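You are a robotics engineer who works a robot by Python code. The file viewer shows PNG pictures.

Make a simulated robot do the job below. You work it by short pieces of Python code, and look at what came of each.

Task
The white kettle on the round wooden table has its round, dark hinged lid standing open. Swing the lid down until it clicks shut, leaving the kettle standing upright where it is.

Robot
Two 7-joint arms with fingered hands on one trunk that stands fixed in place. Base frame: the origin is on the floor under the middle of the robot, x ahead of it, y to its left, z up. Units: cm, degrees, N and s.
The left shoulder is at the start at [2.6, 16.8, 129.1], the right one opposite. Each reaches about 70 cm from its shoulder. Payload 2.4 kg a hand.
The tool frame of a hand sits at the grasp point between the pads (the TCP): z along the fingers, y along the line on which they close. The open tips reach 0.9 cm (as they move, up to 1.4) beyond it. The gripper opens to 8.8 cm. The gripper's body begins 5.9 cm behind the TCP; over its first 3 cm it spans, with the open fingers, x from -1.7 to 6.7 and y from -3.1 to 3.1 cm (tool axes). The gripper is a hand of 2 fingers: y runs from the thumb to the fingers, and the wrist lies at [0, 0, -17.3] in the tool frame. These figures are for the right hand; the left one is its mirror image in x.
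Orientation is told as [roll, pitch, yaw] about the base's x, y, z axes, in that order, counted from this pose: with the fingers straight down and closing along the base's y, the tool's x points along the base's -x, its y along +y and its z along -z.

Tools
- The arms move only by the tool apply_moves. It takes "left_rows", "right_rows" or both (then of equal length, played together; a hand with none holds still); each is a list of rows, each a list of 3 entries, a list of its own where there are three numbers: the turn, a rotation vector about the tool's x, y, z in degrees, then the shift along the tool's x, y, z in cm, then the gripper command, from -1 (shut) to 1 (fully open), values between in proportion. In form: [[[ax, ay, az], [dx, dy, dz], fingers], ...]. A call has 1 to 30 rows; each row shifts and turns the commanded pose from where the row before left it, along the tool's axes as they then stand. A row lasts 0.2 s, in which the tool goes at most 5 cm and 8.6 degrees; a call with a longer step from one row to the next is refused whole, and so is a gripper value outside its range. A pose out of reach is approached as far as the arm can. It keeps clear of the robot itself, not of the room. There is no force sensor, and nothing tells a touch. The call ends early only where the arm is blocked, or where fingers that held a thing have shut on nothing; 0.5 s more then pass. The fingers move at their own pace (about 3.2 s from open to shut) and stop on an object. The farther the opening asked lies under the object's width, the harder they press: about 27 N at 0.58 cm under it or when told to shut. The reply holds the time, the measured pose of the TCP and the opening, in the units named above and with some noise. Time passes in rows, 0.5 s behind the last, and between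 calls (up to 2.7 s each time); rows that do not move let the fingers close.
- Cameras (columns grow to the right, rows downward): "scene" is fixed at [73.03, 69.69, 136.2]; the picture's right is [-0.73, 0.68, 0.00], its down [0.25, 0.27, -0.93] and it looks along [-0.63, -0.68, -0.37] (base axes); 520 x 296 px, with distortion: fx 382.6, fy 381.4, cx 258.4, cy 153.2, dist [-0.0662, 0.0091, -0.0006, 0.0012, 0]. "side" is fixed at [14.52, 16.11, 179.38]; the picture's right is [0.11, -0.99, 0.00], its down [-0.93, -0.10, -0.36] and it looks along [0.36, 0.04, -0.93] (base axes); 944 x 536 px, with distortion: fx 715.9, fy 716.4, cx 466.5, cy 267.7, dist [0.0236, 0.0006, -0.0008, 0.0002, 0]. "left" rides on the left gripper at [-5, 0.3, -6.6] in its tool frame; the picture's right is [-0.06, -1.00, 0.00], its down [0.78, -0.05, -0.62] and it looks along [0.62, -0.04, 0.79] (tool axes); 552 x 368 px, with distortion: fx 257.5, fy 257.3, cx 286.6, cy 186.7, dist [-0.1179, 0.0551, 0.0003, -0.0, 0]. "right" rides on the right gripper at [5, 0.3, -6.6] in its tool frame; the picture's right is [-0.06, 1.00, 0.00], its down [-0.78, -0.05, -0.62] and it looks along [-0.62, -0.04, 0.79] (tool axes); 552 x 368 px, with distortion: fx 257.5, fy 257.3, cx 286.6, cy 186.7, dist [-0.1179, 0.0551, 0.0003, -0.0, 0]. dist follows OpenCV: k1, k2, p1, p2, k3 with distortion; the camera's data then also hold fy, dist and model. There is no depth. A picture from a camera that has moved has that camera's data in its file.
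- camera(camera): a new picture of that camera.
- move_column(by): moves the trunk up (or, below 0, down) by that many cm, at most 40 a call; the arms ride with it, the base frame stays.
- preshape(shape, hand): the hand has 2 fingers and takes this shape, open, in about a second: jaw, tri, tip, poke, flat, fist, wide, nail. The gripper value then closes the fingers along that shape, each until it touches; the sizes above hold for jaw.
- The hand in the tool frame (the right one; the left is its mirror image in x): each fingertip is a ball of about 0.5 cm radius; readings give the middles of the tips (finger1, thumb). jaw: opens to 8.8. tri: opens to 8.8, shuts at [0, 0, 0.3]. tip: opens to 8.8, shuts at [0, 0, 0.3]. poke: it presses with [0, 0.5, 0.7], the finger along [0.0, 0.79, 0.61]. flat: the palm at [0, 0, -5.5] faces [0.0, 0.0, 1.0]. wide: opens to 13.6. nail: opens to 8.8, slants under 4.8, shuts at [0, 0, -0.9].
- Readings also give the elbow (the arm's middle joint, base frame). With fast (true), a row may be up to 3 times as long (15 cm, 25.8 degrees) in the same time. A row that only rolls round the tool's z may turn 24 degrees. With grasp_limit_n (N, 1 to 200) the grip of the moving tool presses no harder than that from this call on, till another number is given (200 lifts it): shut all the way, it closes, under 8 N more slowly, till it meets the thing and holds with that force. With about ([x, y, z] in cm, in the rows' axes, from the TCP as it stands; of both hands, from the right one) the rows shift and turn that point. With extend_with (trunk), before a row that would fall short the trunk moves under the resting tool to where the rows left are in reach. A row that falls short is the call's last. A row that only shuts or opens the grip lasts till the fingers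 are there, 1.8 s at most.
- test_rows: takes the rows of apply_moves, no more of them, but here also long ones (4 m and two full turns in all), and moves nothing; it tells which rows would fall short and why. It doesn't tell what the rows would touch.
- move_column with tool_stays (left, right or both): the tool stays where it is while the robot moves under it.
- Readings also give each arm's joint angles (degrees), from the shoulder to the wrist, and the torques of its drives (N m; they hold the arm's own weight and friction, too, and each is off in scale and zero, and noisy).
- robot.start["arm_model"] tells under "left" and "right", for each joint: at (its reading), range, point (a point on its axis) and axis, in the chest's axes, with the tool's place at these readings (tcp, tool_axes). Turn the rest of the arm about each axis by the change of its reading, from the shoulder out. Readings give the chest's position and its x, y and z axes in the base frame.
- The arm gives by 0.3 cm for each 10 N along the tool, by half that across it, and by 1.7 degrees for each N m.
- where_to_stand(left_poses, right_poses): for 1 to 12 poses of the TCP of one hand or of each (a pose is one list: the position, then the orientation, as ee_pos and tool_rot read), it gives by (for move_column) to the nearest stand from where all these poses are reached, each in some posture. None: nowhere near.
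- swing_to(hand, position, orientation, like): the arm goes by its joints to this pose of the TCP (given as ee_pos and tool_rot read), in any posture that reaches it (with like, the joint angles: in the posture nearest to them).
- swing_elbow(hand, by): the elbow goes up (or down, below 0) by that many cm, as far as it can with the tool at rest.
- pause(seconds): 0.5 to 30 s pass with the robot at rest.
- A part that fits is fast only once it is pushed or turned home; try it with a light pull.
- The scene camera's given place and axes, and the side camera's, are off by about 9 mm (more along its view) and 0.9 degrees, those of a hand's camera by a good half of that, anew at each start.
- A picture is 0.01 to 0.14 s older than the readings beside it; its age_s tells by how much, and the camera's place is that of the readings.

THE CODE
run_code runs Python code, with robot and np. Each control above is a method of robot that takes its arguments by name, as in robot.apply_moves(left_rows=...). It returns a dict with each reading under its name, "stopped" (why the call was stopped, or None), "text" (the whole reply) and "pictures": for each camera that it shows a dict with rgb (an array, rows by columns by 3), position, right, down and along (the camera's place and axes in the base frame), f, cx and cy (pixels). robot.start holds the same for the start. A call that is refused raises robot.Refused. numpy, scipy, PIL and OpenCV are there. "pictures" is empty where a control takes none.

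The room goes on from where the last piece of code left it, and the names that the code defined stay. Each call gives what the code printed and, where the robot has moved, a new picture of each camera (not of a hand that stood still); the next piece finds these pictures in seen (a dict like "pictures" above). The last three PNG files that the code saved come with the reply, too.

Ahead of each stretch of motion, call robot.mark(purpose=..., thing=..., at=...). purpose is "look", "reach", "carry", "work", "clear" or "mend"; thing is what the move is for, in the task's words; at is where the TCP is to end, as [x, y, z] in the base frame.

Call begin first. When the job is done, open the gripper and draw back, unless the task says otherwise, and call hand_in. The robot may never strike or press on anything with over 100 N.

Request:
begin()

```text
The code runs in /workdir/runs/start0.
clock: 0.0
left_ee_pos: [22.48, 34.68, 121.99]
left_tool_rot: [-0.1, 0.1, 0.1]
left_gripper_width: 8.79
left_shape: jaw
left_fingertips: [[-0.07, 4.9, 0.27], [-0.01, -5.02, 0.3]]
left_joint angles: [-54.6, 81.5, 84.8, 126.9, 104.0, -115.4, 121.8]
left_joint torques: [2.14, 3.99, 2.14, -0.99, -0.04, -0.02, 0.07]
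left_elbow: [1.67, 43.96, 128.45]
right_ee_pos: [35.4, 5.23, 118.56]
right_tool_rot: [-0.2, 0.0, 0.0]
right_gripper_width: 8.81
right_shape: jaw
right_fingertips: [[0.04, 4.83, 0.33], [-0.08, -4.87, 0.31]]
right_joint angles: [81.7, 6.3, -63.8, 93.5, 80.8, -115.3, -7.1]
right_joint torques: [8.89, 0.82, 3.32, 1.11, 0.08, -0.13, 0.01]
right_elbow: [29.49, -17.23, 125.49]
trunk travel left (down, up): [-51.9, 33.0]
chest position: [0.99, 0.12, 129.11]
chest axes: [[0.9996, -0.0003, -0.0278], [0.0002, 1.0, -0.0017], [0.0278, 0.0017, 0.9996]]
at 0 s; pictures: scene, right, left, side
```

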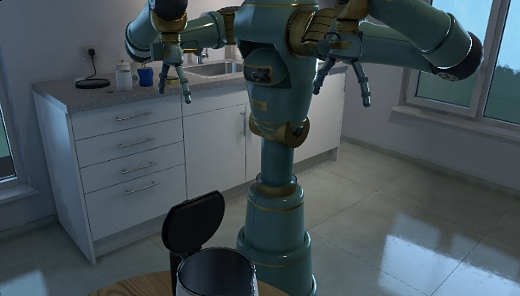

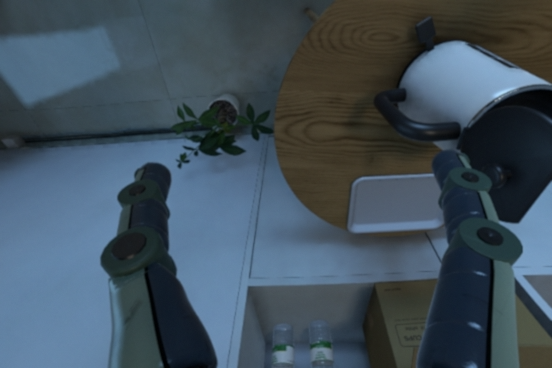

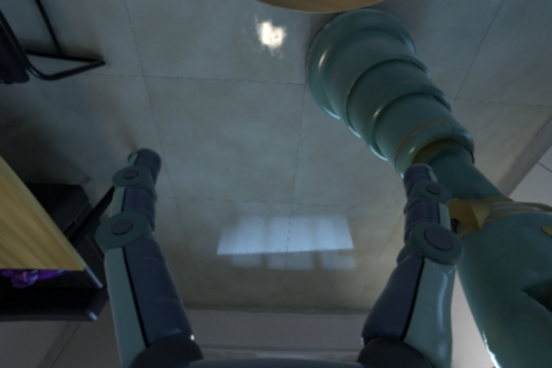

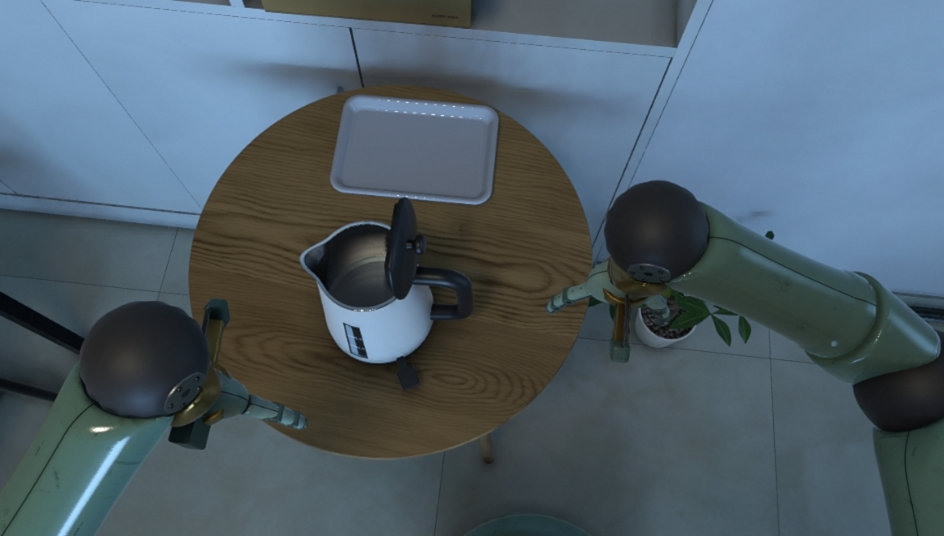

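```python
import cv2
from PIL import Image
S=robot.start
P=S['pictures']
for k,v in P.items():
    print(k,{a:(b if a!='rgb' else b.shape) for a,b in v.items()})
def crop(p,box,s,name,g=0.7):
    im=p['rgb'][box[1]:box[3],box[0]:box[2]]
    im=(255*(im/255.)**g).astype(np.uint8)
    im=cv2.resize(im,None,fx=s,fy=s,interpolation=cv2.INTER_CUBIC)
    Image.fromarray(im).save(name)
crop(P['side'],(280,180,500,400),5,'a.png')
crop(P['scene'],(130,170,290,296),7,'b.png')
crop(P['right'],(352,0,552,240),4,'c.png')
print(S['arm_model'])
print(S.keys())
```

```text
scene {'position': array([ 73.03,  69.69, 136.2 ]), 'right': array([-0.7339,  0.6793,  0.    ]), 'down': array([ 0.2511,  0.2713, -0.9292]), 'along': array([-0.6312, -0.6819, -0.3696]), 'f': 382.6, 'cx': 258.4, 'cy': 153.2, 'fy': 381.4, 'dist': array([-0.0662,  0.0091, -0.0006,  0.0012,  0.    ]), 'model': 'radial', 'age_s': 0.029, 'rgb': (296, 520, 3)}
right {'position': array([ 30.4 ,   5.39, 125.17]), 'right': array([ 0.0628,  0.998 , -0.0031]), 'down': array([ 0.7847, -0.0474,  0.6181]), 'along': array([ 0.6167, -0.0413, -0.7861]), 'f': 257.5, 'cx': 286.6, 'cy': 186.7, 'fy': 257.3, 'dist': array([-0.1179,  0.0551,  0.0003, -0.    ,  0.    ]), 'model': 'radial', 'age_s': 0.025, 'rgb': (368, 552, 3)}
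left {'position': array([ 27.51,  34.95, 128.59]), 'right': array([ 6.060e-02, -9.981e-01,  8.000e-04]), 'down': array([-0.7833, -0.047 ,  0.6198]), 'along': array([-0.6187, -0.0383, -0.7848]), 'f': 257.5, 'cx': 286.6, 'cy': 186.7, 'fy': 257.3, 'dist': array([-0.1179,  0.0551,  0.0003, -0.    ,  0.    ]), 'model': 'radial', 'age_s': 0.037, 'rgb': (368, 552, 3)}
side {'position': array([ 14.52,  16.11, 179.38]), 'right': array([ 0.1118, -0.9937,  0.    ]), 'down': array([-0.9255, -0.1041, -0.3642]), 'along': array([ 0.3619,  0.0407, -0.9313]), 'f': 715.9, 'cx': 466.5, 'cy': 267.7, 'fy': 716.4, 'dist': array([ 0.0236,  0.0006, -0.0008,  0.0002,  0.    ]), 'model': 'radial', 'age_s': 0.041, 'rgb': (536, 944, 3)}
{'left': {'at': [-54.59, 81.53, 84.8, 126.88, 104.0, -115.39, 121.77], 'range': [[-66.0, 170.0], [-23.0, 147.0], [-147.0, 147.0], [2.0, 144.0], [-164.0, 164.0], [-115.0, 115.0], [-172.0, 172.0]], 'point': [[1.66, 10.15, 0.05], [1.66, 16.56, 0.06], [0.69, 24.58, -0.62], [0.76, 43.71, -0.84], [7.94, 42.31, 3.39], [20.76, 34.22, 11.03], [20.92, 34.23, 5.53]], 'axis': [[0.0, -1.0, -0.0017], [0.5815, 0.0014, -0.8135], [0.1199, -0.9892, 0.084], [0.5062, -0.0118, -0.8623], [-0.7551, 0.4769, -0.4498], [-0.5267, -0.8499, -0.0169], [-0.029, -0.0019, 0.9996]], 'slides': [False, False, False, False, False, False, False], 'tcp': [21.26, 34.25, -6.27], 'tool_axes': [[-0.9996, 0.0005, -0.029], [0.0004, 1.0, 0.0019], [0.029, 0.0019, -0.9996]]}, 'right': {'at': [81.75, 6.31, -63.81, 93.52, 80.84, -115.3, -7.14], 'range': [[-66.0, 170.0], [-23.0, 147.0], [-147.0, 147.0], [2.0, 144.0], [-164.0, 164.0], [-115.0, 115.0], [-172.0, 172.0]], 'point': [[1.66, -10.6, 0.01], [1.66, -17.01, 0.0], [9.65, -17.89, -1.13], [28.71, -17.52, -2.62], [32.23, -10.51, 0.52], [33.91, 4.7, 7.85], [34.07,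 4.71, 2.36]], 'axis': [[0.0, -1.0, -0.0017], [-0.141, 0.0017, -0.99], [0.984, -0.1095, -0.1403], [0.0785, -0.4402, 0.8945], [0.0991, 0.8962, 0.4323], [0.9918, -0.124, 0.0298], [0.0303, 0.002, -0.9995]], 'slides': [False, False, False, False, False, False, False], 'tcp': [34.43, 4.73, -9.45], 'tool_axes': [[-0.9995, -0.0003, -0.0303], [-0.0003, 1.0, 0.002], [0.0303, 0.002, -0.9995]]}}
dict_keys(['stopped', 'text', 'clock', 'left_ee_pos', 'left_tool_rot', 'left_gripper_width', 'left_shape', 'left_fingertips', 'left_joint angles', 'left_joint torques', 'left_elbow', 'right_ee_pos', 'right_tool_rot', 'right_gripper_width', 'right_shape', 'right_fingertips', 'right_joint angles', 'right_joint torques', 'right_elbow', 'trunk travel left (down, up)', 'chest position', 'chest axes', 'pictures', 'arm_model'])
at 0 s; pictures: a.png, b.png, c.png
```

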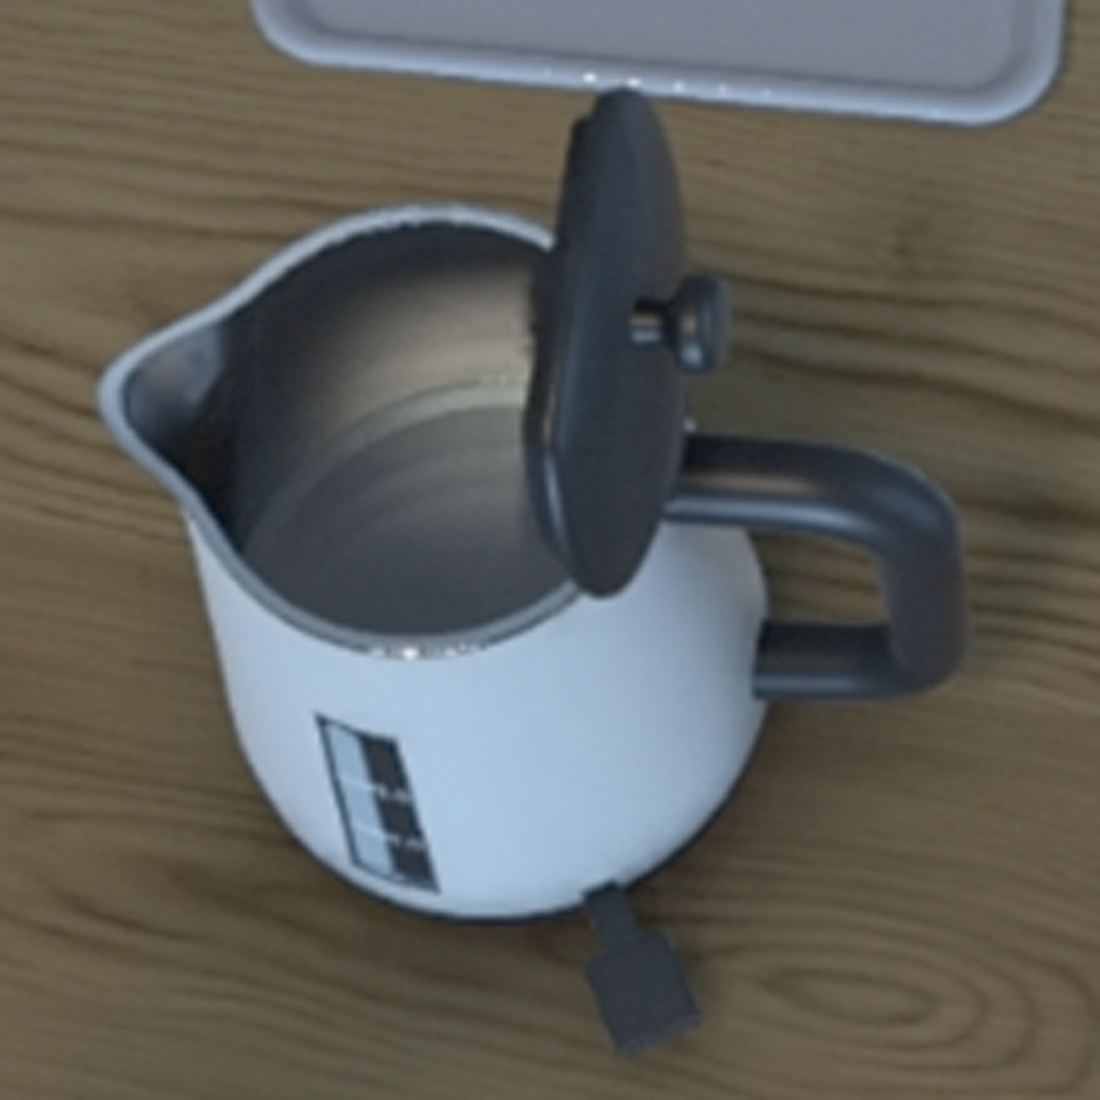

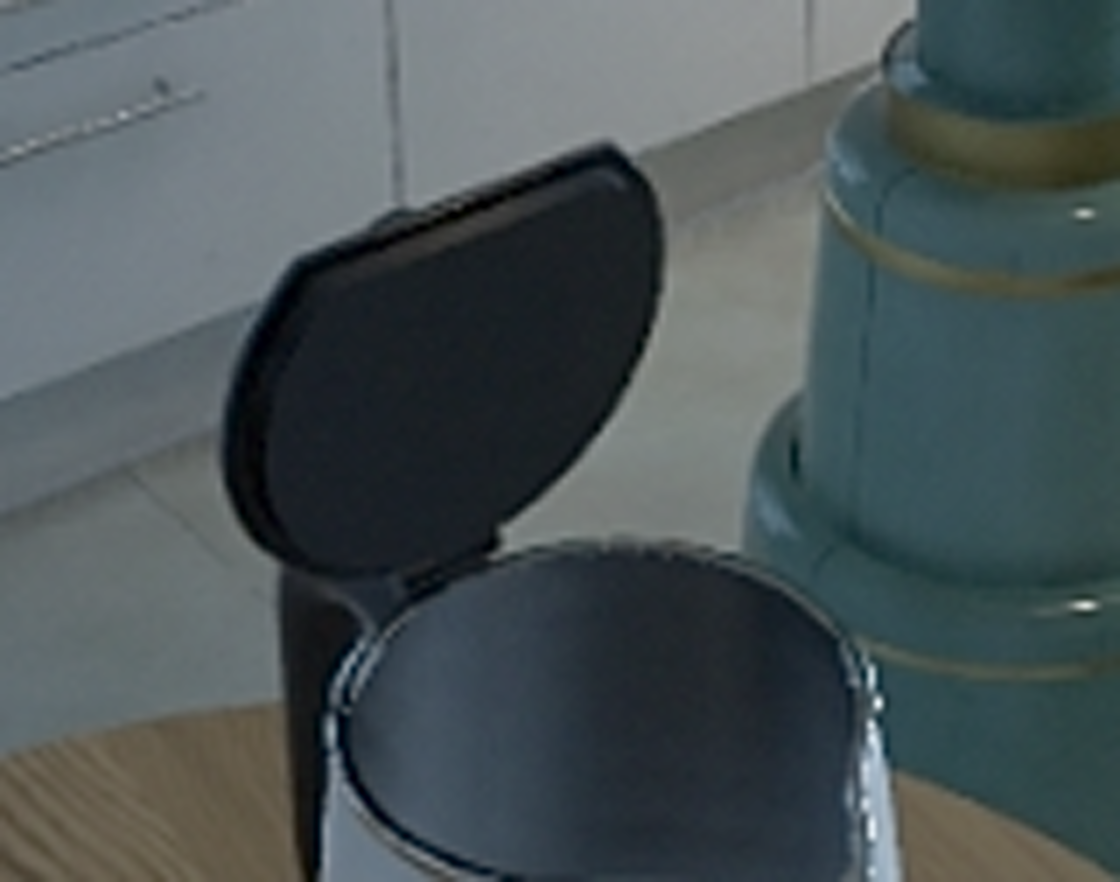

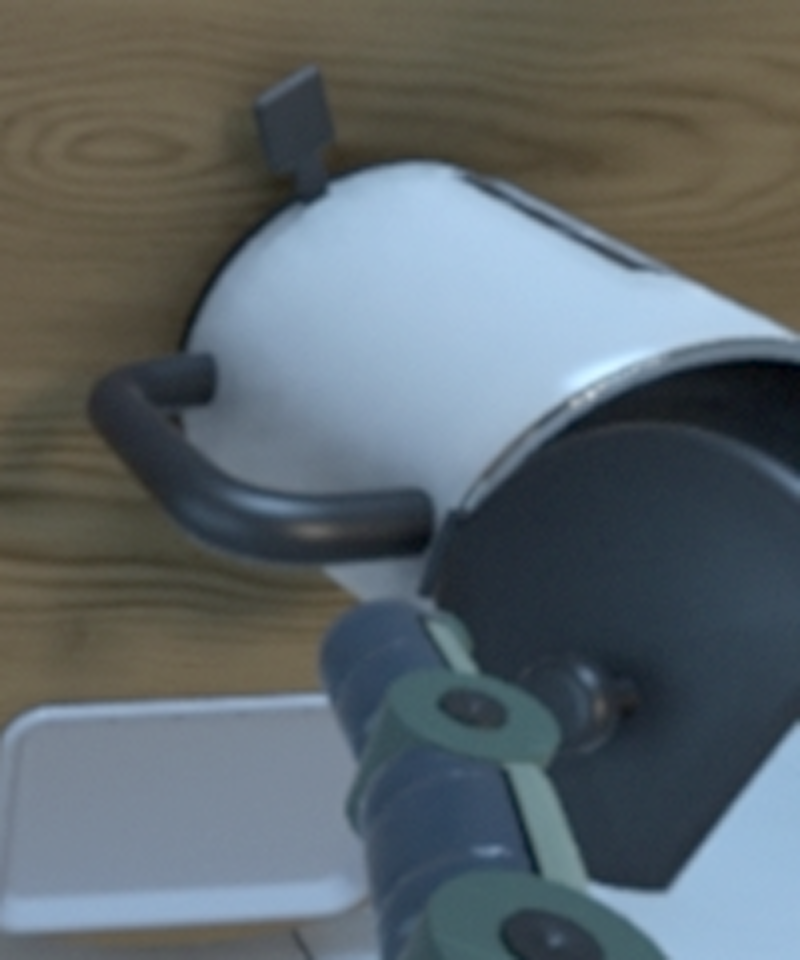

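```python
def K(p): return np.array([[p['f'],0,p['cx']],[0,p['fy'],p['cy']],[0,0,1.]])
def Rm(p): return np.array([p['right'],p['down'],p['along']])
def ray(p,uv):
    n=cv2.undistortPointsIter(np.array([[uv]],float),K(p),np.array(p['dist']),None,None,(3,100,1e-9))[0,0]
    d=Rm(p).T@np.array([n[0],n[1],1]); return np.array(p['position'],float),d/np.linalg.norm(d)
def proj(p,X):
    X=np.atleast_2d(X).astype(float); c=(X-p['position'])@Rm(p).T
    return cv2.projectPoints(c,np.zeros(3),np.zeros(3),K(p),np.array(p['dist']))[0][:,0]
def tri(obs):
    A=np.zeros((3,3));b=np.zeros(3);rs=[]
    for p,uv in obs:
        o,d=ray(p,uv);M=np.eye(3)-np.outer(d,d);A+=M;b+=M@o;rs.append((o,M))
    X=np.linalg.solve(A,b)
    return X.round(2),[round(float(np.linalg.norm(M@(X-o))),2) for o,M in rs]
def onz(p,uv,z):
    o,d=ray(p,uv);return o+d*(z-o[2])/d[2]
sd=lambda x,y:(P['side'],(280+(x+.5)/5-.5,180+(y+.5)/5-.5))
sc=lambda x,y:(P['scene'],(130+(x+.5)/7-.5,170+(y+.5)/7-.5))
rt=lambda x,y:(P['right'],(352+(x+.5)/4-.5,(y+.5)/4-.5))
print('far corner',tri([sd(605,95),sc(295,262),rt(668,890)]))
print('far corner',tri([sc(295,262),rt(668,890)]))
print('near corner',tri([sd(552,440),sc(610,145)]))
print('knob',tri([sd(712,325),rt(565,703)]))
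print('stem base',tri([sd(635,320),rt(632,692)]))
print('switch c1',tri([sd(622,1055),rt(315,65)]))
print('switch c2',tri([sd(703,1018),rt(254,105)]))
print('switch root',tri([sd(603,890),rt(313,198)]))
print('handle low root',tri([sd(760,660),rt(212,378)]))
print('hinge near',tri([sc(497,535),rt(455,513)]))
print('hinge far',tri([sc(408,585),rt(425,595)]))
for z in (92,94,96,98):
    print(z,'side',[onz(*sd(*q),z).round(1)[:2] for q in [(420,205),(420,655),(100,395),(560,615),(230,570),(260,270)]])
    print(z,'scene',[onz(*sc(*q),z).round(1)[:2] for q in [(620,538),(880,720),(330,710),(780,575),(400,845)]])
# fingertips check
for h in ('left','right'):
    from scipy.spatial.transform import Rotation as Ro
    R0=np.diag([-1.,1,-1])
    R=Ro.from_euler('xyz',S[h+'_tool_rot'],degrees=True).as_matrix()@R0
    tips=np.array(S[h+'_ee_pos'])+np.array(S[h+'_fingertips'])@R.T
    print(h,tips,proj(P['side'],tips),proj(P['scene'],tips),proj(P[h],tips))
```

```text
far corner (array([ 49.43,  26.95, 108.83]), [0.41, 0.66, 0.34])
far corner (array([ 49.37,  26.53, 108.85]), [0.45, 0.45])
near corner (array([ 41.47,  26.89, 108.88]), [0.55, 0.55])
knob (array([ 45.37,  24.57, 105.77]), [0.05, 0.05])
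stem base (array([ 45.34,  26.34, 105.56]), [0.0, 0.0])
switch c1 (array([34.01, 27.13, 79.63]), [0.08, 0.08])
switch c2 (array([35.25, 25.  , 79.81]), [0.07, 0.07])
switch root (array([38.71, 28.36, 79.48]), [0.11, 0.11])
handle low root (array([45.31, 24.57, 81.85]), [0.13, 0.13])
hinge near (array([44.04, 24.88, 98.8 ]), [0.37, 0.37])
hinge far (array([46.72, 25.02, 98.74]), [0.29, 0.29])
92 side [array([53.7, 34.4]), array([41.1, 32.4]), array([47.3, 41.9]), array([42.6, 29. ]), array([42.9, 37.6]), array([51.3, 38.4])]
92 scene [array([36.7, 18.9]), array([36.6, 29.5]), array([46.6, 19.8]), array([34.5, 23.2]), array([48. , 25.2])]
94 side [array([52.8, 34. ]), array([40.5, 32. ]), array([46.5, 41.3]), array([42. , 28.7]), array([42.2, 37.1]), array([50.5, 37.9])]
94 scene [array([38.3, 21.2]), array([38.2, 31.3]), array([47.8, 22.1]), array([36.2, 25.3]), array([49.1, 27.2])]
96 side [array([51.9, 33.6]), array([39.9, 31.6]), array([45.8, 40.7]), array([41.3, 28.4]), array([41.6, 36.6]), array([49.6, 37.3])]
96 scene [array([40. , 23.5]), array([39.9, 33.1]), array([49. , 24.4]), array([38. , 27.4]), array([50.3, 29.2])]
98 side [array([51. , 33.2]), array([39.3, 31.2]), array([45. , 40.1]), array([40.7, 28.1]), array([40.9, 36.1]), array([48.8, 36.8])]
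98 scene [array([41.6, 25.8]), array([41.5, 35. ]), array([50.2, 26.6]), array([39.7, 29.5]), array([51.4, 31.2])]
left [[ 22.54096235  39.57963516 121.71132655]
 [ 22.49825411  29.65950826 121.698745  ]] [[186.51878231 406.74168934]
 [308.76339819 420.99809603]] [[367.79263813 104.69086569]
 [316.90305269  93.8206555 ]] [[139.02605551 169.10876847]
 [428.75452474 183.95792789]]
right [[ 35.36        10.05881866 118.21314216]
 [ 35.48         0.35894757 118.26700136]] [[559.48904049 308.05740609]
 [668.6520384  318.21936044]] [[189.44126449 105.47884257]
 [162.69435033  96.63757895]] [[435.33594888 167.99706847]
 [153.13080776 185.52540414]]
at 0 s; pictures: none, as the robot has not moved
```

```python
def mosaic(items,name,s=10,r=20):
    ims=[]
    for p,(u,v) in items:
        u=int(round(u));v=int(round(v))
        im=p['rgb'][v-r:v+r,u-r:u+r]
        im=(255*(im/255.)**0.65).astype(np.uint8)
        ims.append(cv2.resize(im,None,fx=s,fy=s,interpolation=cv2.INTER_CUBIC))
    Image.fromarray(np.hstack(ims)).save(name)
mosaic([(P['side'],(300,420)),(P['side'],(560,305)),(P['right'],(445,165)),(P['right'],(153,180))],'a.png',s=8,r=24)
mosaic([(P['scene'],(368,100)),(P['scene'],(316,90)),(P['scene'],(188,100)),(P['scene'],(162,90))],'b.png',s=16,r=12)
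```

```text
at 0 s; pictures: a.png, b.png
```

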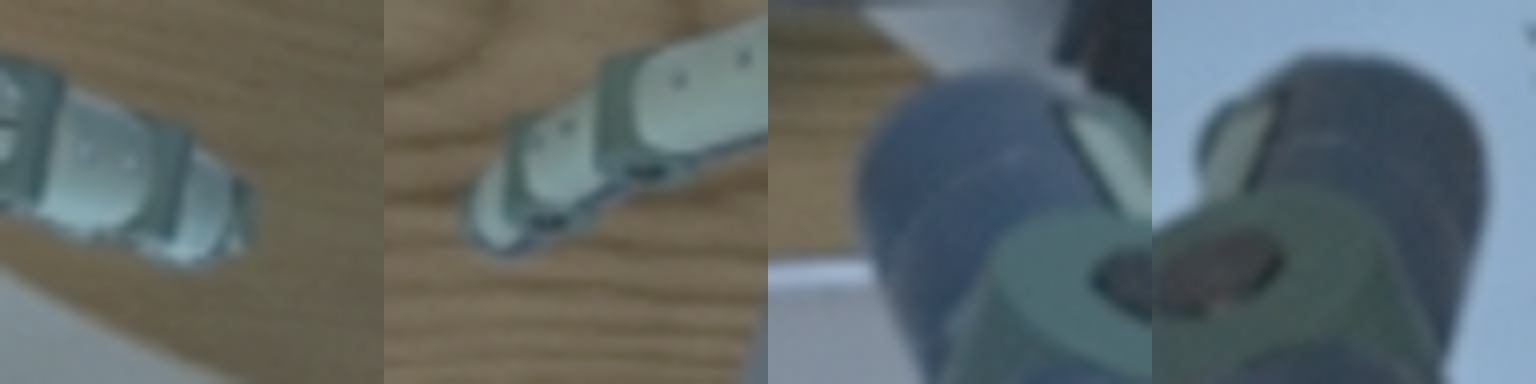

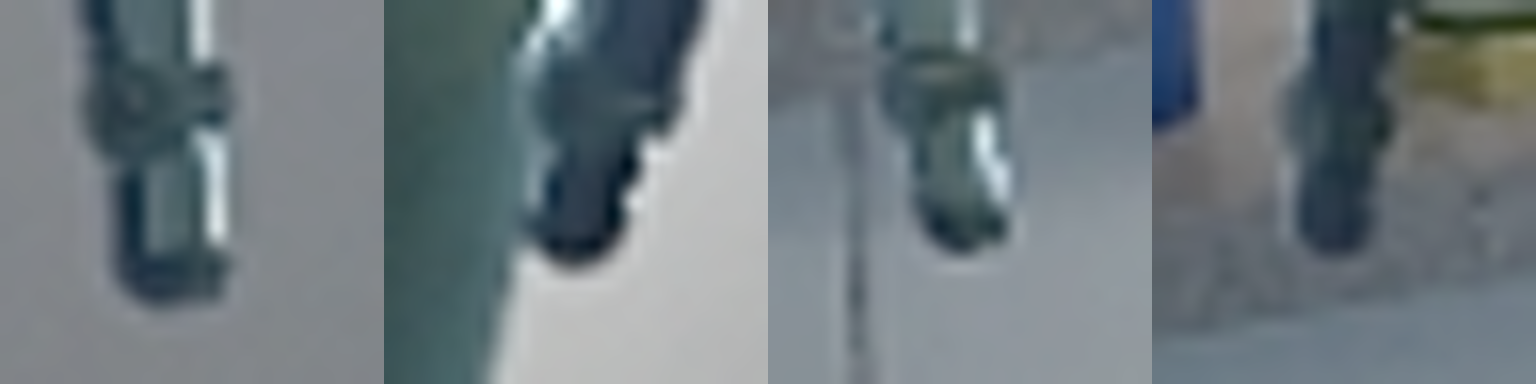

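```python
from scipy.optimize import least_squares
def adj(p,d):
    q=dict(p);Rr=Ro.from_rotvec(np.radians(d[:3])).as_matrix()
    for k in('right','down','along'):q[k]=Rr@p[k]
    q['position']=p['position']+d[3:];return q
LT=[np.array([22.5,39.6,121.7]),np.array([22.5,29.7,121.7])];RT=[np.array([35.4,10.1,118.25]),np.array([35.4,.3,118.25])]
known=[('side',(301.1,423.6),LT[1]),('side',(549.6,308),RT[0]),('scene',(365.8,103.9),LT[0]),('scene',(315.4,91.4),LT[1]),('scene',(187.3,100.7),RT[0]),('scene',(160.8,91.1),RT[1])]
s_=lambda x,y:('side',sd(x,y)[1]);c_=lambda x,y:('scene',sc(x,y)[1]);r_=lambda x,y:('right',rt(x,y)[1])
pts={'far':[c_(295,260),r_(668,890)],'near':[s_(552,440),c_(610,145)],'knob':[s_(712,325),r_(565,703)],'stem':[s_(635,320),r_(632,692)],
'sw1':[s_(622,1055),r_(315,65)],'sw2':[s_(703,1018),r_(254,105)],'sw3':[s_(603,890),r_(313,198)],'hl':[s_(760,660),r_(212,378)],'hn':[c_(497,535),r_(455,513)],'hf':[c_(408,585),r_(425,595)]}
rim=[s_(420,208),s_(340,222),s_(500,220),s_(545,240),s_(420,652),s_(330,638),s_(260,595),s_(500,640),s_(570,608),
c_(620,538),c_(540,547),c_(700,548),c_(780,575),c_(850,640),c_(876,720),c_(335,710),c_(360,650),c_(345,790),c_(400,850),
r_(480,480),r_(520,437),r_(580,395),r_(660,358),r_(740,342),r_(790,343)]
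names=list(pts)
def un(x):
    C={k:adj(P[k],x[6*i:6*i+6]) for i,k in enumerate(('side','scene','right'))}
    return C,x[18:22],x[22:].reshape(-1,3)
def res(x):
    C,rm,X=un(x);r=list(x[:18]/np.array([.55]*3+[.55]*3+[.55]*6+[.35]*6))
    for c,uv,Y in known:r+=list((proj(C[c],Y)[0]-uv)/1.2)
    for n,Y in zip(names,X):
        for c,uv in pts[n]:r+=list((proj(C[c],Y)[0]-uv)/1.5)
    for c,uv in rim:
        q=onz(C[c],uv,rm[2]);r.append((np.linalg.norm(q[:2]-rm[:2])-rm[3])/.15)
    return np.array(r)
x0=np.r_[np.zeros(18),45,31,97,6,np.concatenate([tri([(P[c],uv) for c,uv in pts[n]])[0] for n in names])]
o=least_squares(res,x0,loss='soft_l1');C,rm,X=un(o.x)
print(o.x[:18].round(2),rm.round(2),o.cost)
for n,Y in zip(names,X):print(n,Y.round(2))
print(res(o.x).round(1))
print('spout',onz(C['side'],sd(100,395)[1],rm[2]))
print('handle top', tri([(C['side'],sd(800,480)[1]),(C['right'],rt(300,528)[1])]))
print('handle top root', tri([(C['side'],sd(690,475)[1]),(C['right'],rt(425,520)[1])]))
print('tray corner', tri([(C['side'],(489,201)),(C['right'],(354,179))]))
```

```text
[-0.13 -0.1  -0.43  0.01 -0.4   0.17  1.01  0.09 -0.06 -0.06 -0.01  0.21
 -0.06  0.11 -0.08  0.13 -0.36  0.11] [45.57 31.32 97.78  5.88] 7.656763092345309
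far [ 49.56  26.83 108.46]
near [ 41.52  26.62 108.25]
knob [ 45.32  23.78 106.23]
stem [ 45.28  25.54 106.03]
sw1 [34.05 26.25 80.71]
sw2 [35.25 24.12 80.98]
sw3 [38.67 27.44 80.59]
hl [45.11 23.64 83.05]
hn [44.16 25.2  98.17]
hf [46.89 25.27 98.13]
[-0.2 -0.2 -0.8  0.  -0.7  0.3  1.8  0.2 -0.1 -0.1 -0.   0.4 -0.2  0.3
 -0.2  0.4 -1.   0.3 -0.2 -0.4  1.2  0.1  0.3 -0.8  0.  -0.1  0.1  0.3
  0.2  0.6  0.2  0.  -0.1  0.1 -0.1  0.1 -0.3 -0.  -0.2  0.5 -0.1  0.4
 -0.3  0.8 -0.2  0.7 -0.  -0.1 -0.1 -0.1 -0.  -0.1 -0.  -0.1 -0.  -0.2
 -0.  -0.2  0.  -0.1  0.  -0.1 -0.2  0.   0.1 -0.1 -0.9 -0.   0.3 -0.4
  0.2  0.9 -0.7 -1.2 -0.2 -0.2 -0.5  0.2  0.8  0.5  0.3 -0.1 -0.  -0.6
  0.5 -0.4 -0.1  0.2  0.5  0.   0.2 -0.2 -0.2 -0.1  0.2]
spout [45.52156131 39.42234974 97.77505291]
handle top (array([46.03, 22.23, 95.24]), [0.03, 0.03])
handle top root (array([44.86, 24.76, 97.58]), [0.17, 0.17])
tray corner (array([64.59, 17.32, 80.28]), [0.14, 0.14])
at 0 s; pictures: none, as the robot has not moved
```

```python
R0=np.diag([-1.,1,-1])
def Rt(rpy): return Ro.from_euler('xyz',rpy,degrees=True).as_matrix()@R0
def mkrows(p,R,poses,g=-1):
    rows=[]
    for i,(q,Q) in enumerate(poses):
        gi=g[i] if hasattr(g,'__len__') else g
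        rows.append([np.degrees(Ro.from_matrix(R.T@Q).as_rotvec()).round(4).tolist(),(R.T@(q-p)).round(4).tolist(),float(gi)])
        p,R=q,Q
    return rows
p0=np.array(S['left_ee_pos']);r0=np.array(S['left_tool_rot'])
p3=np.array([42.7,22.3,106.7]);r3=np.array([18.,0,0])
c1=np.array([30,27,120.]);c2=np.array([41.5,20.5,113.])
N=16;poses=[]
for i in range(1,N+1):
    t=i/N;s=t*t*(3-2*t)*.7+.3*t
    q=(1-s)**3*p0+3*s*(1-s)**2*c1+3*s*s*(1-s)*c2+s**3*p3
    poses.append((q,Rt(r0+(r3-r0)*s**2)));print(q.round(1))
rows=mkrows(p0,Rt(r0),poses)
print(robot.test_rows(left_rows=rows)['text'])
print(robot.where_to_stand(left_poses=[[42.7,22.3,106.7,18,0,0],[42.7,30,104.7,9,0,0],[42.7,33,98.7,0,0,0]])['text'])
```

```text
[ 23.1  34.1 121.8]
[ 24.1  33.1 121.5]
[ 25.4  32.  121.1]
[ 27.   30.6 120.4]
[ 28.8  29.1 119.6]
[ 30.8  27.6 118.5]
[ 32.9  26.2 117.3]
[ 35.   24.9 116. ]
[ 36.9  23.8 114.5]
[ 38.6  23.  113. ]
[ 40.   22.4 111.6]
[ 41.1  22.1 110.2]
[ 41.8  22.  109. ]
[ 42.3  22.  108. ]
[ 42.6  22.2 107.2]
[ 42.7  22.3 106.7]
every row is in reach
left fingertips at the last pose, as now bent (base frame): [[42.4, 26.9, 108.0], [42.4, 17.5, 105.0]]
by: -10.0
at 0 s; pictures: scene, side
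```

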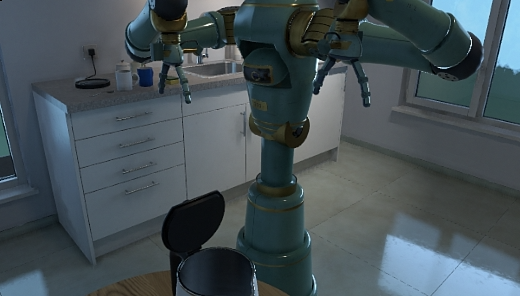

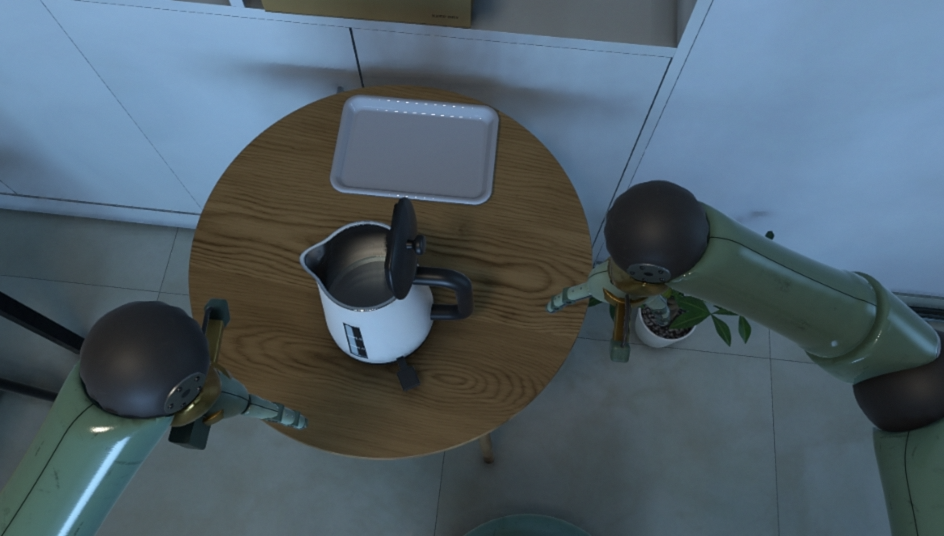

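```python
for pitch in (0,-8):
    ps=[(q,Q) for q,Q in poses[1::2]]
    ps+=[(np.array(a[:3],float),Rt([a[3],pitch,0])) for a in [[42.7,25,106.5,18],[42.7,28,105.8,14],[42.7,30,104.7,9],[42.7,32,102.5,5],[42.7,33,100,0],[42.7,33,98,0],[42.7,33,97,0]]]
    t=robot.test_rows(left_rows=mkrows(p0,Rt(r0),ps));print(t['text'])
    print(robot.where_to_stand(left_poses=[[42.7,22.3,106.7,18,pitch,0],[42.7,30,104.7,9,pitch,0],[42.7,33,98.7,0,pitch,0]])['text'])
```

```text
left hand would fall short: row 14, 15 (row 14: joint 1, 2 at its end (1 is at the shoulder); short by 1.7 cm and 0.0 degrees; another posture of the arm reaches the last pose; with extend_with the robot looks for a place from which the rows are in reach)
left fingertips at the last pose, as now bent (base frame): [[42.5, 37.8, 96.8], [42.5, 27.9, 96.8]]
by: -10.0
left hand would fall short: row 15 (row 15: joint 1, 2 at its end (1 is at the shoulder); short by 0.9 cm and 0.0 degrees; another posture of the arm reaches the last pose; with extend_with the robot looks for a place from which the rows are in reach)
left fingertips at the last pose, as now bent (base frame): [[42.5, 37.8, 96.8], [42.5, 27.9, 96.8]]
by: -10.0
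at 0 s; pictures: scene, side
```

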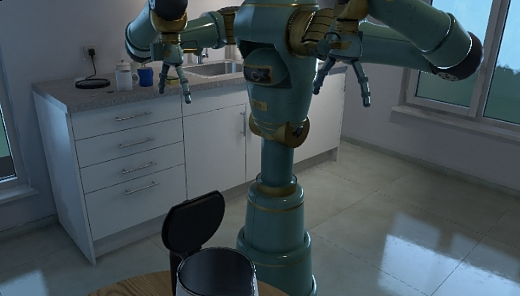

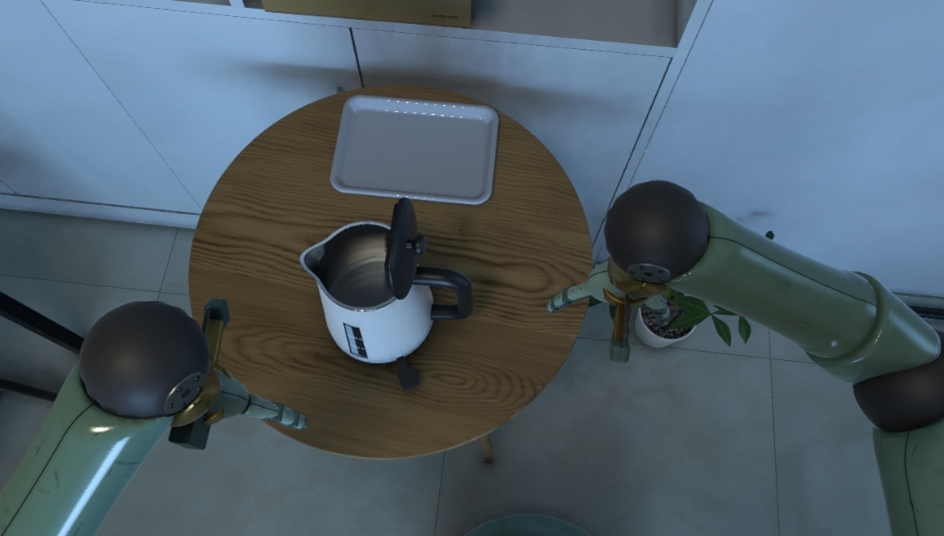

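```python
robot.mark(purpose='reach',thing='kettle lid',at=[42.7,22.3,106.7])
r=robot.move_column(by=-10);print(r['text'])
p0=np.array(r['left_ee_pos']);r0=np.array(r['left_tool_rot'])
r3=np.array([15.,0,0])
c1=np.array([28,28,111.5]);c2=np.array([36.5,21,109.5])
poses=[]
for i in range(1,N+1):
    t=i/N;s=t*t*(3-2*t)*.7+.3*t
    q=(1-s)**3*p0+3*s*(1-s)**2*c1+3*s*s*(1-s)*c2+s**3*p3
    poses.append((q,Rt(r0+(r3-r0)*s**2)));print(q.round(1))
ps=poses[1::2]+[(np.array(a[:3],float),Rt([a[3],0,0])) for a in [[42.7,25,106.5,15],[42.7,28,105.8,12],[42.7,30,104.7,9],[42.7,32,102.5,5],[42.7,33,100,0],[42.7,33,98,0],[42.7,33,97,0]]]
print(robot.test_rows(left_rows=mkrows(p0,Rt(r0),ps))['text'])
print(robot.test_rows(left_rows=mkrows(p0,Rt(r0),poses))['text'])
```

```text
clock: 1.8
left_ee_pos: [22.38, 34.64, 112.04]
left_tool_rot: [-0.1, 0.1, 0.1]
left_gripper_width: 8.79
left_shape: jaw
left_fingertips: [[-0.07, 4.9, 0.27], [-0.01, -5.02, 0.3]]
left_joint angles: [-57.5, 80.1, 90.0, 128.1, 104.9, -115.5, 121.6]
left_joint torques: [1.38, 2.91, 1.96, -0.96, -0.11, 0.06, 0.03]
left_elbow: [1.66, 43.81, 117.98]
right_ee_pos: [35.34, 5.15, 108.58]
right_tool_rot: [-0.3, 0.0, 0.0]
right_gripper_width: 8.81
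right_shape: jaw
right_fingertips: [[0.04, 4.83, 0.33], [0.05, -4.98, 0.28]]
right_joint angles: [83.5, 6.6, -64.1, 95.6, 81.8, -115.3, -5.1]
right_joint torques: [8.32, 1.14, 3.28, 1.01, 0.02, -0.06, -0.03]
right_elbow: [30.11, -17.08, 115.58]
trunk travel left (down, up): [-41.9, 43.0]
chest position: [1.76, 0.2, 119.19]
chest axes: [[0.9983, -0.0001, -0.0578], [0.0, 1.0, -0.0017], [0.0578, 0.0017, 0.9983]]
[ 22.8  34.1 112. ]
[ 23.6  33.3 111.9]
[ 24.5  32.2 111.8]
[ 25.7  31.  111.6]
[ 27.2  29.6 111.3]
[ 28.8  28.2 111. ]
[ 30.5  26.8 110.7]
[ 32.3  25.5 110.2]
[ 34.1  24.4 109.7]
[ 35.9  23.5 109.2]
[ 37.6  22.8 108.7]
[ 39.1  22.4 108.2]
[ 40.4  22.2 107.7]
[ 41.4  22.1 107.3]
[ 42.2  22.2 106.9]
[ 42.7  22.3 106.7]
every row is in reach
left fingertips at the last pose, as now bent (base frame): [[42.6, 37.8, 96.8], [42.6, 27.9, 96.8]]
every row is in reach
left fingertips at the last pose, as now bent (base frame): [[42.5, 27.0, 107.7], [42.5, 17.4, 105.2]]
at 2 s; pictures: scene, right, left, side
```

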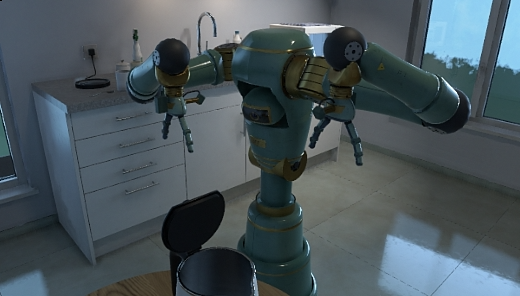

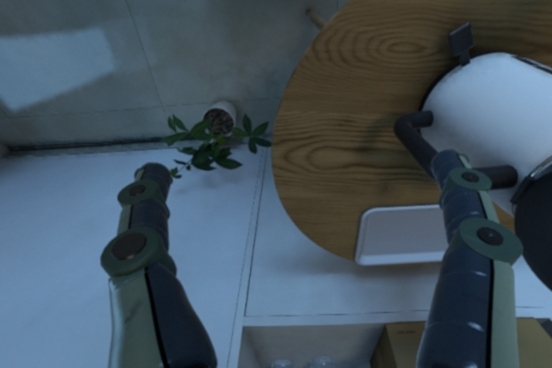

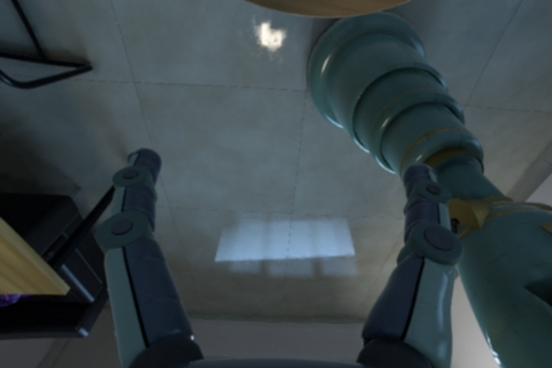

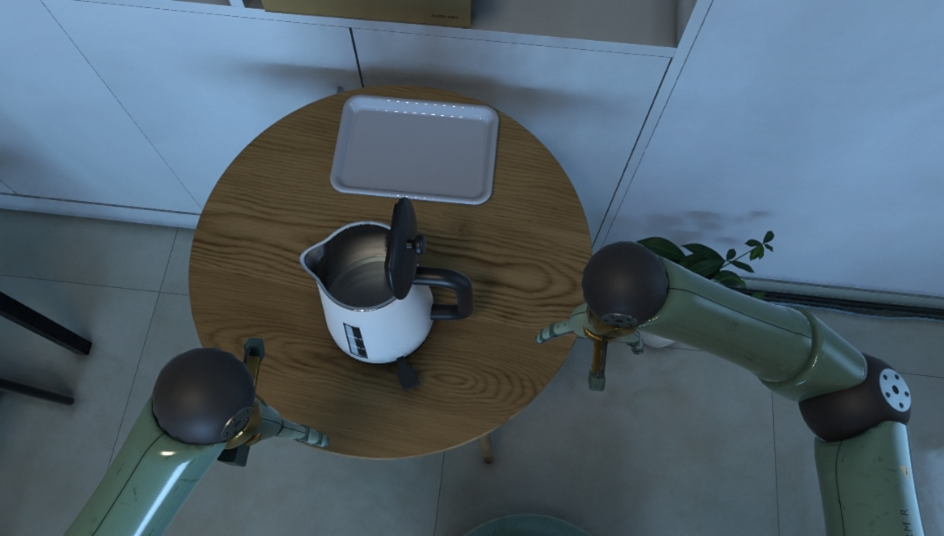

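```python
P1=dict(seen)
N=18;poses=[]
for i in range(1,N+1):
    t=i/N;s=t*t*(3-2*t)*.7+.3*t
    q=(1-s)**3*p0+3*s*(1-s)**2*c1+3*s*s*(1-s)*c2+s**3*p3
    poses.append((q,Rt(r0+(r3-r0)*s**2)))
robot.mark(purpose='reach',thing='kettle lid',at=p3.tolist())
r=robot.apply_moves(left_rows=mkrows(p0,Rt(r0),poses));print(r['text'])
cur=poses[-1]
```

```text
clock: 6.5
left_ee_pos: [42.68, 22.09, 106.82]
left_tool_rot: [15.1, 0.0, 0.0]
left_gripper_width: 0.0
left_shape: jaw
left_fingertips: [[0.0, 0.19, 0.4], [-0.01, -1.06, 0.33]]
left_joint angles: [-54.4, 139.6, 53.2, 95.7, 102.3, -85.1, 136.2]
left_joint torques: [8.54, 1.83, 2.55, -1.85, -0.07, -0.04, 0.07]
left_elbow: [22.96, 32.43, 128.96]
right_ee_pos: [35.4, 4.98, 108.5]
right_tool_rot: [-0.2, 0.1, 0.0]
right_gripper_width: 8.81
right_shape: jaw
right_fingertips: [[0.04, 4.83, 0.33], [0.05, -4.98, 0.28]]
right_joint angles: [83.7, 6.5, -64.1, 95.6, 82.1, -115.4, -4.8]
right_joint torques: [8.79, 0.72, 3.37, 1.06, 0.08, -0.13, 0.01]
right_elbow: [30.41, -17.38, 115.6]
left joints allow a turn about the tool's z of: [310.0, -40.0]
trunk travel left (down, up): [-41.9, 43.0]
chest position: [1.88, 0.05, 118.99]
chest axes: [[0.9982, -0.0001, -0.0596], [0.0, 1.0, -0.001], [0.0596, 0.001, 0.9982]]
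at 7 s; pictures: scene, left, side
```

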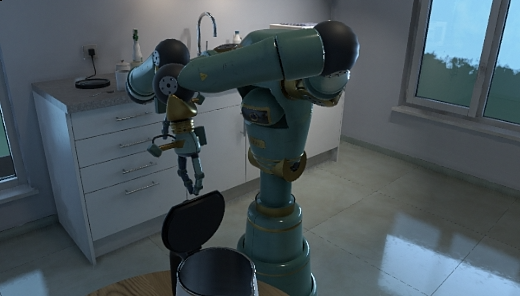

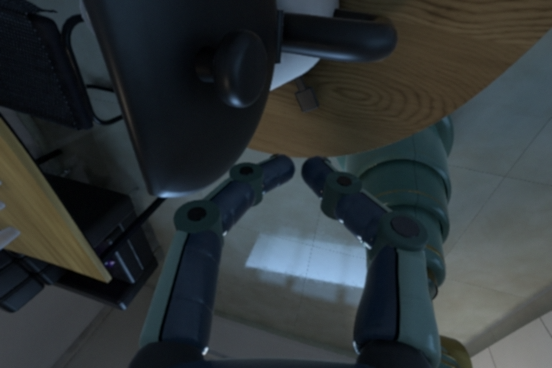

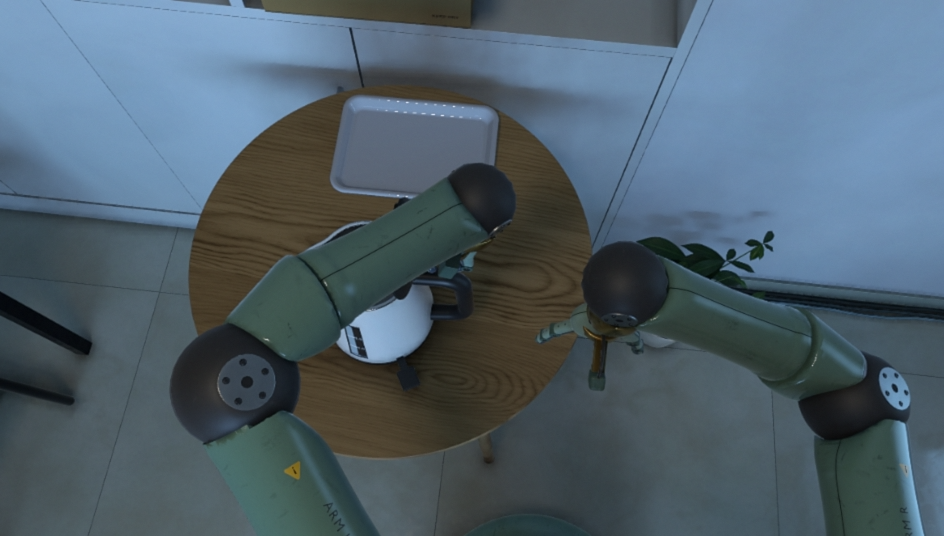

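```python
P2=dict(seen);L=P2['left']
im=(255*(L['rgb']/255.)**0.6).astype(np.uint8)[:260,60:420]
s=3;im=cv2.resize(im,None,fx=s,fy=s,interpolation=cv2.INTER_CUBIC)
D=dict(zip(names,X))
tips=np.array(r['left_ee_pos'])+np.array(r['left_fingertips'])@Rt(r['left_tool_rot']).T
D['t1'],D['t2']=tips
for n,Y in D.items():
    u=proj(L,Y)[0];print(n,u.round(1))
    c=(int((u[0]-60+.5)*s),int((u[1]+.5)*s));cv2.circle(im,c,4,(255,0,0),-1);cv2.putText(im,n,c,0,.6,(255,255,0),1)
Image.fromarray(im).save('a.png')
crop(P2['scene'],(130,130,290,296),6,'b.png')
print(tri([(L,(153,196)),(C['scene'],sc(610,145)[1]),(C['side'],sd(552,440)[1])]))
print(tri([(L,(247,68)),(C['right'],rt(565,703)[1]),(C['side'],sd(712,325)[1])]))
print(tri([(L,(278,62)),(C['right'],rt(455,513)[1]),(C['scene'],sc(497,535)[1])]))
print(tips,proj(C['scene'],tips))
```

```text
far [-210.6 -406.5]
near [146.8 209.3]
knob [241.3  90.3]
stem [192.1  82.8]
sw1 [303.5 117. ]
sw2 [320.  111.9]
sw3 [298.1  80.9]
hl [334.2  29. ]
hn [275.4  67.1]
hf [276.3  12.9]
t1 [281.  178.2]
t2 [318.8 181.1]
(array([ 41.62,  26.62, 108.02]), [0.26, 0.26, 0.02])
(array([ 45.65,  23.92, 105.75]), [0.21, 0.27, 0.12])
(array([44.25, 25.18, 98.11]), [0.21, 0.06, 0.16])
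[[ 42.68        22.3776416  106.4833068 ]
 [ 42.69        21.1525655  106.22525925]] [[195.2617056  192.80733554]
 [191.11586002 191.55831294]]
at 7 s; pictures: a.png, b.png
```

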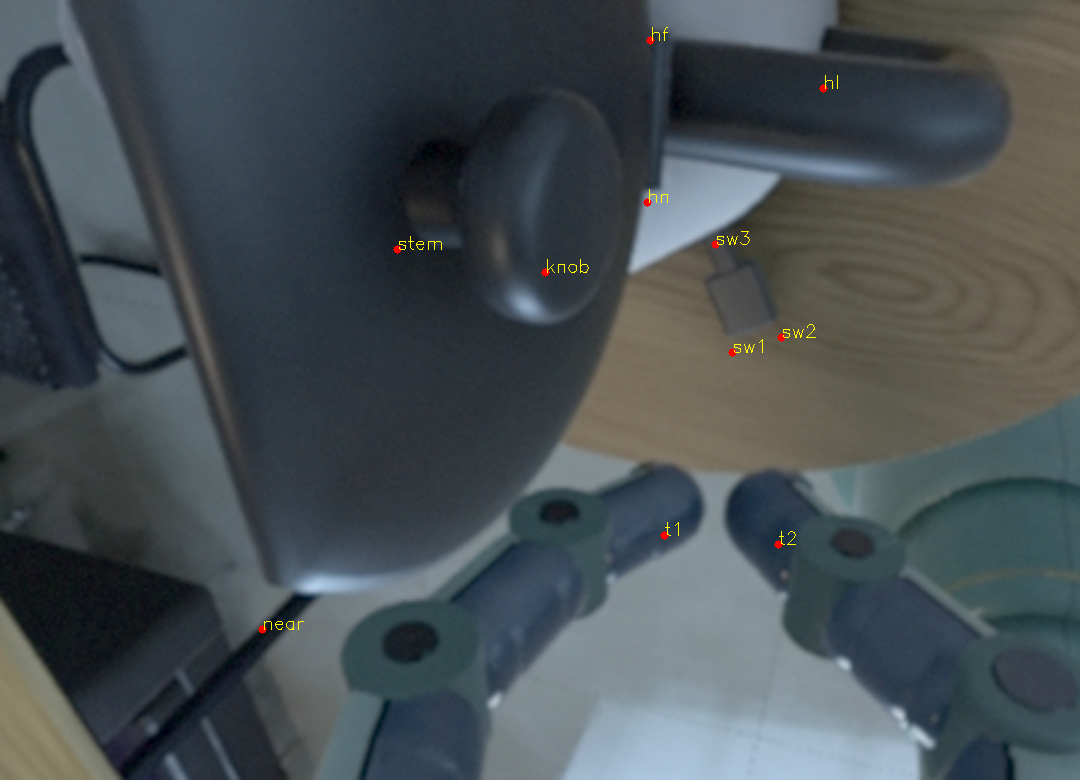

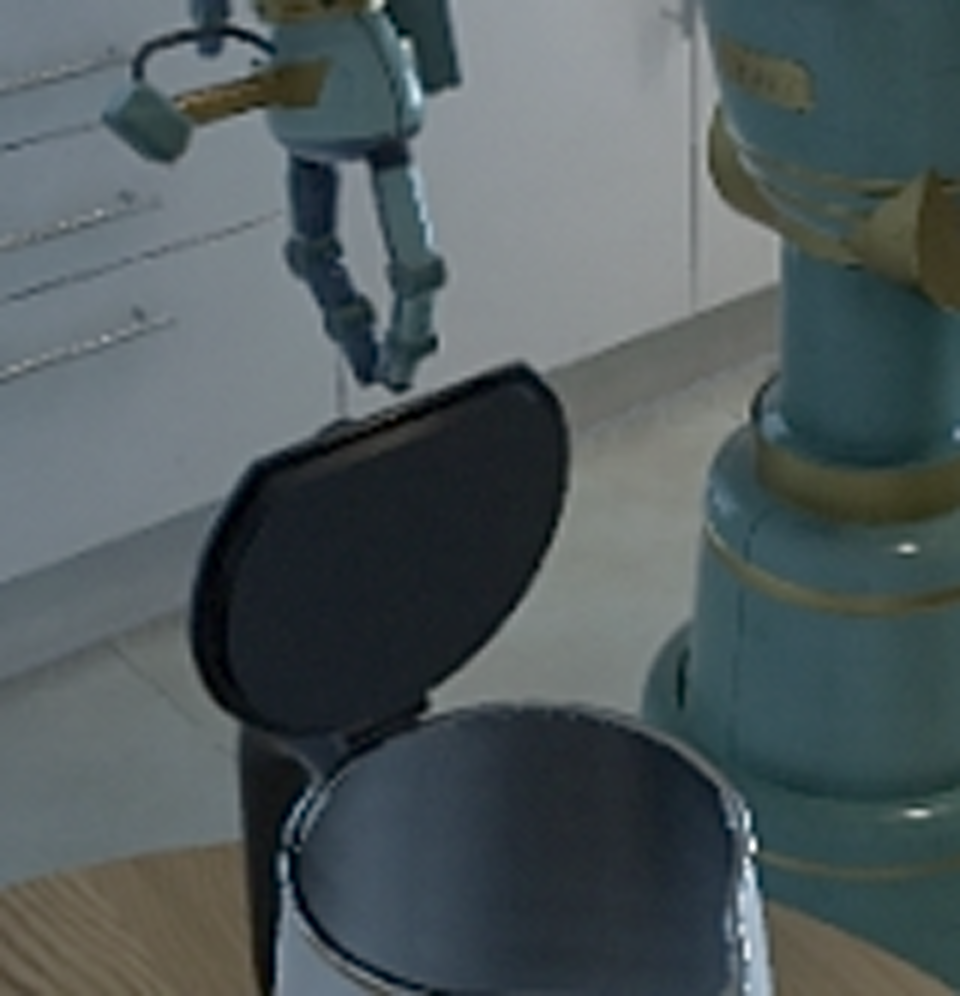

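```python
H=np.array([43.0,25.2,98.1]);Mt=np.array([0,-.43,.37])
def arc(th,u=8.0,n=1.1):
    a=np.radians(th);R=Rt([15*min(1,th/70),0,0])
    M=H+u*np.array([0,np.cos(a),np.sin(a)])+n*np.array([0,-np.sin(a),np.cos(a)])
    return M-R@Mt,R
a0=arc(90)
poses=[(cur[0]+(a0[0]-cur[0])*f,cur[1]) for f in (.25,.6)]+[arc(t) for t in list(np.linspace(90,12,14))+[7.5,4,1.5,0]]
for q,_ in poses:print(q.round(2))
robot.mark(purpose='work',thing='kettle lid',at=poses[-1][0].round(1).tolist())
r=robot.apply_moves(left_rows=mkrows(*cur,poses));print(r['text'])
cur=poses[-1]
```

```text
[ 42.78  22.83 106.67]
[ 42.88  23.57 106.62]
[ 43.    24.42 106.57]
[ 43.    25.26 106.64]
[ 43.    26.11 106.62]
[ 43.    26.95 106.52]
[ 43.    27.78 106.32]
[ 43.    28.58 106.03]
[ 43.    29.36 105.67]
[ 43.    30.09 105.22]
[ 43.    30.78 104.7 ]
[ 43.    31.4  104.12]
[ 43.    31.96 103.47]
[ 43.    32.46 102.77]
[ 43.    32.87 102.02]
[ 43.    33.21 101.23]
[ 43.    33.41 100.62]
[ 43.    33.53 100.13]
[43.   33.6  99.78]
[43.   33.63 99.57]
clock: 11.0
left_ee_pos: [42.95, 33.39, 99.56]
left_tool_rot: [0.0, -0.2, 0.1]
left_gripper_width: 0.0
left_shape: jaw
left_fingertips: [[-0.03, 0.17, 0.28], [0.02, -0.64, 0.19]]
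left_joint angles: [-55.6, 126.4, 36.8, 83.7, 112.5, -66.1, 106.9]
left_joint torques: [7.29, 3.42, 2.43, -1.82, -0.05, 0.04, 0.09]
left_elbow: [19.15, 37.52, 125.93]
right_ee_pos: [35.4, 4.98, 108.5]
right_tool_rot: [-0.2, 0.1, 0.0]
right_gripper_width: 8.81
right_shape: jaw
right_fingertips: [[0.04, 4.83, 0.33], [0.05, -4.98, 0.28]]
right_joint angles: [83.6, 6.6, -64.2, 95.7, 82.0, -115.3, -4.9]
right_joint torques: [8.82, 1.03, 3.47, 0.96, 0.07, -0.12, 0.01]
right_elbow: [30.41, -17.38, 115.6]
left joints allow a turn about the tool's z of: [280.0, -70.0]
trunk travel left (down, up): [-41.9, 43.0]
chest position: [1.82, 0.3, 119.1]
chest axes: [[0.9983, -0.0001, -0.0591], [0.0, 1.0, -0.0015], [0.0591, 0.0015, 0.9983]]
at 11 s; pictures: scene, left, side
```

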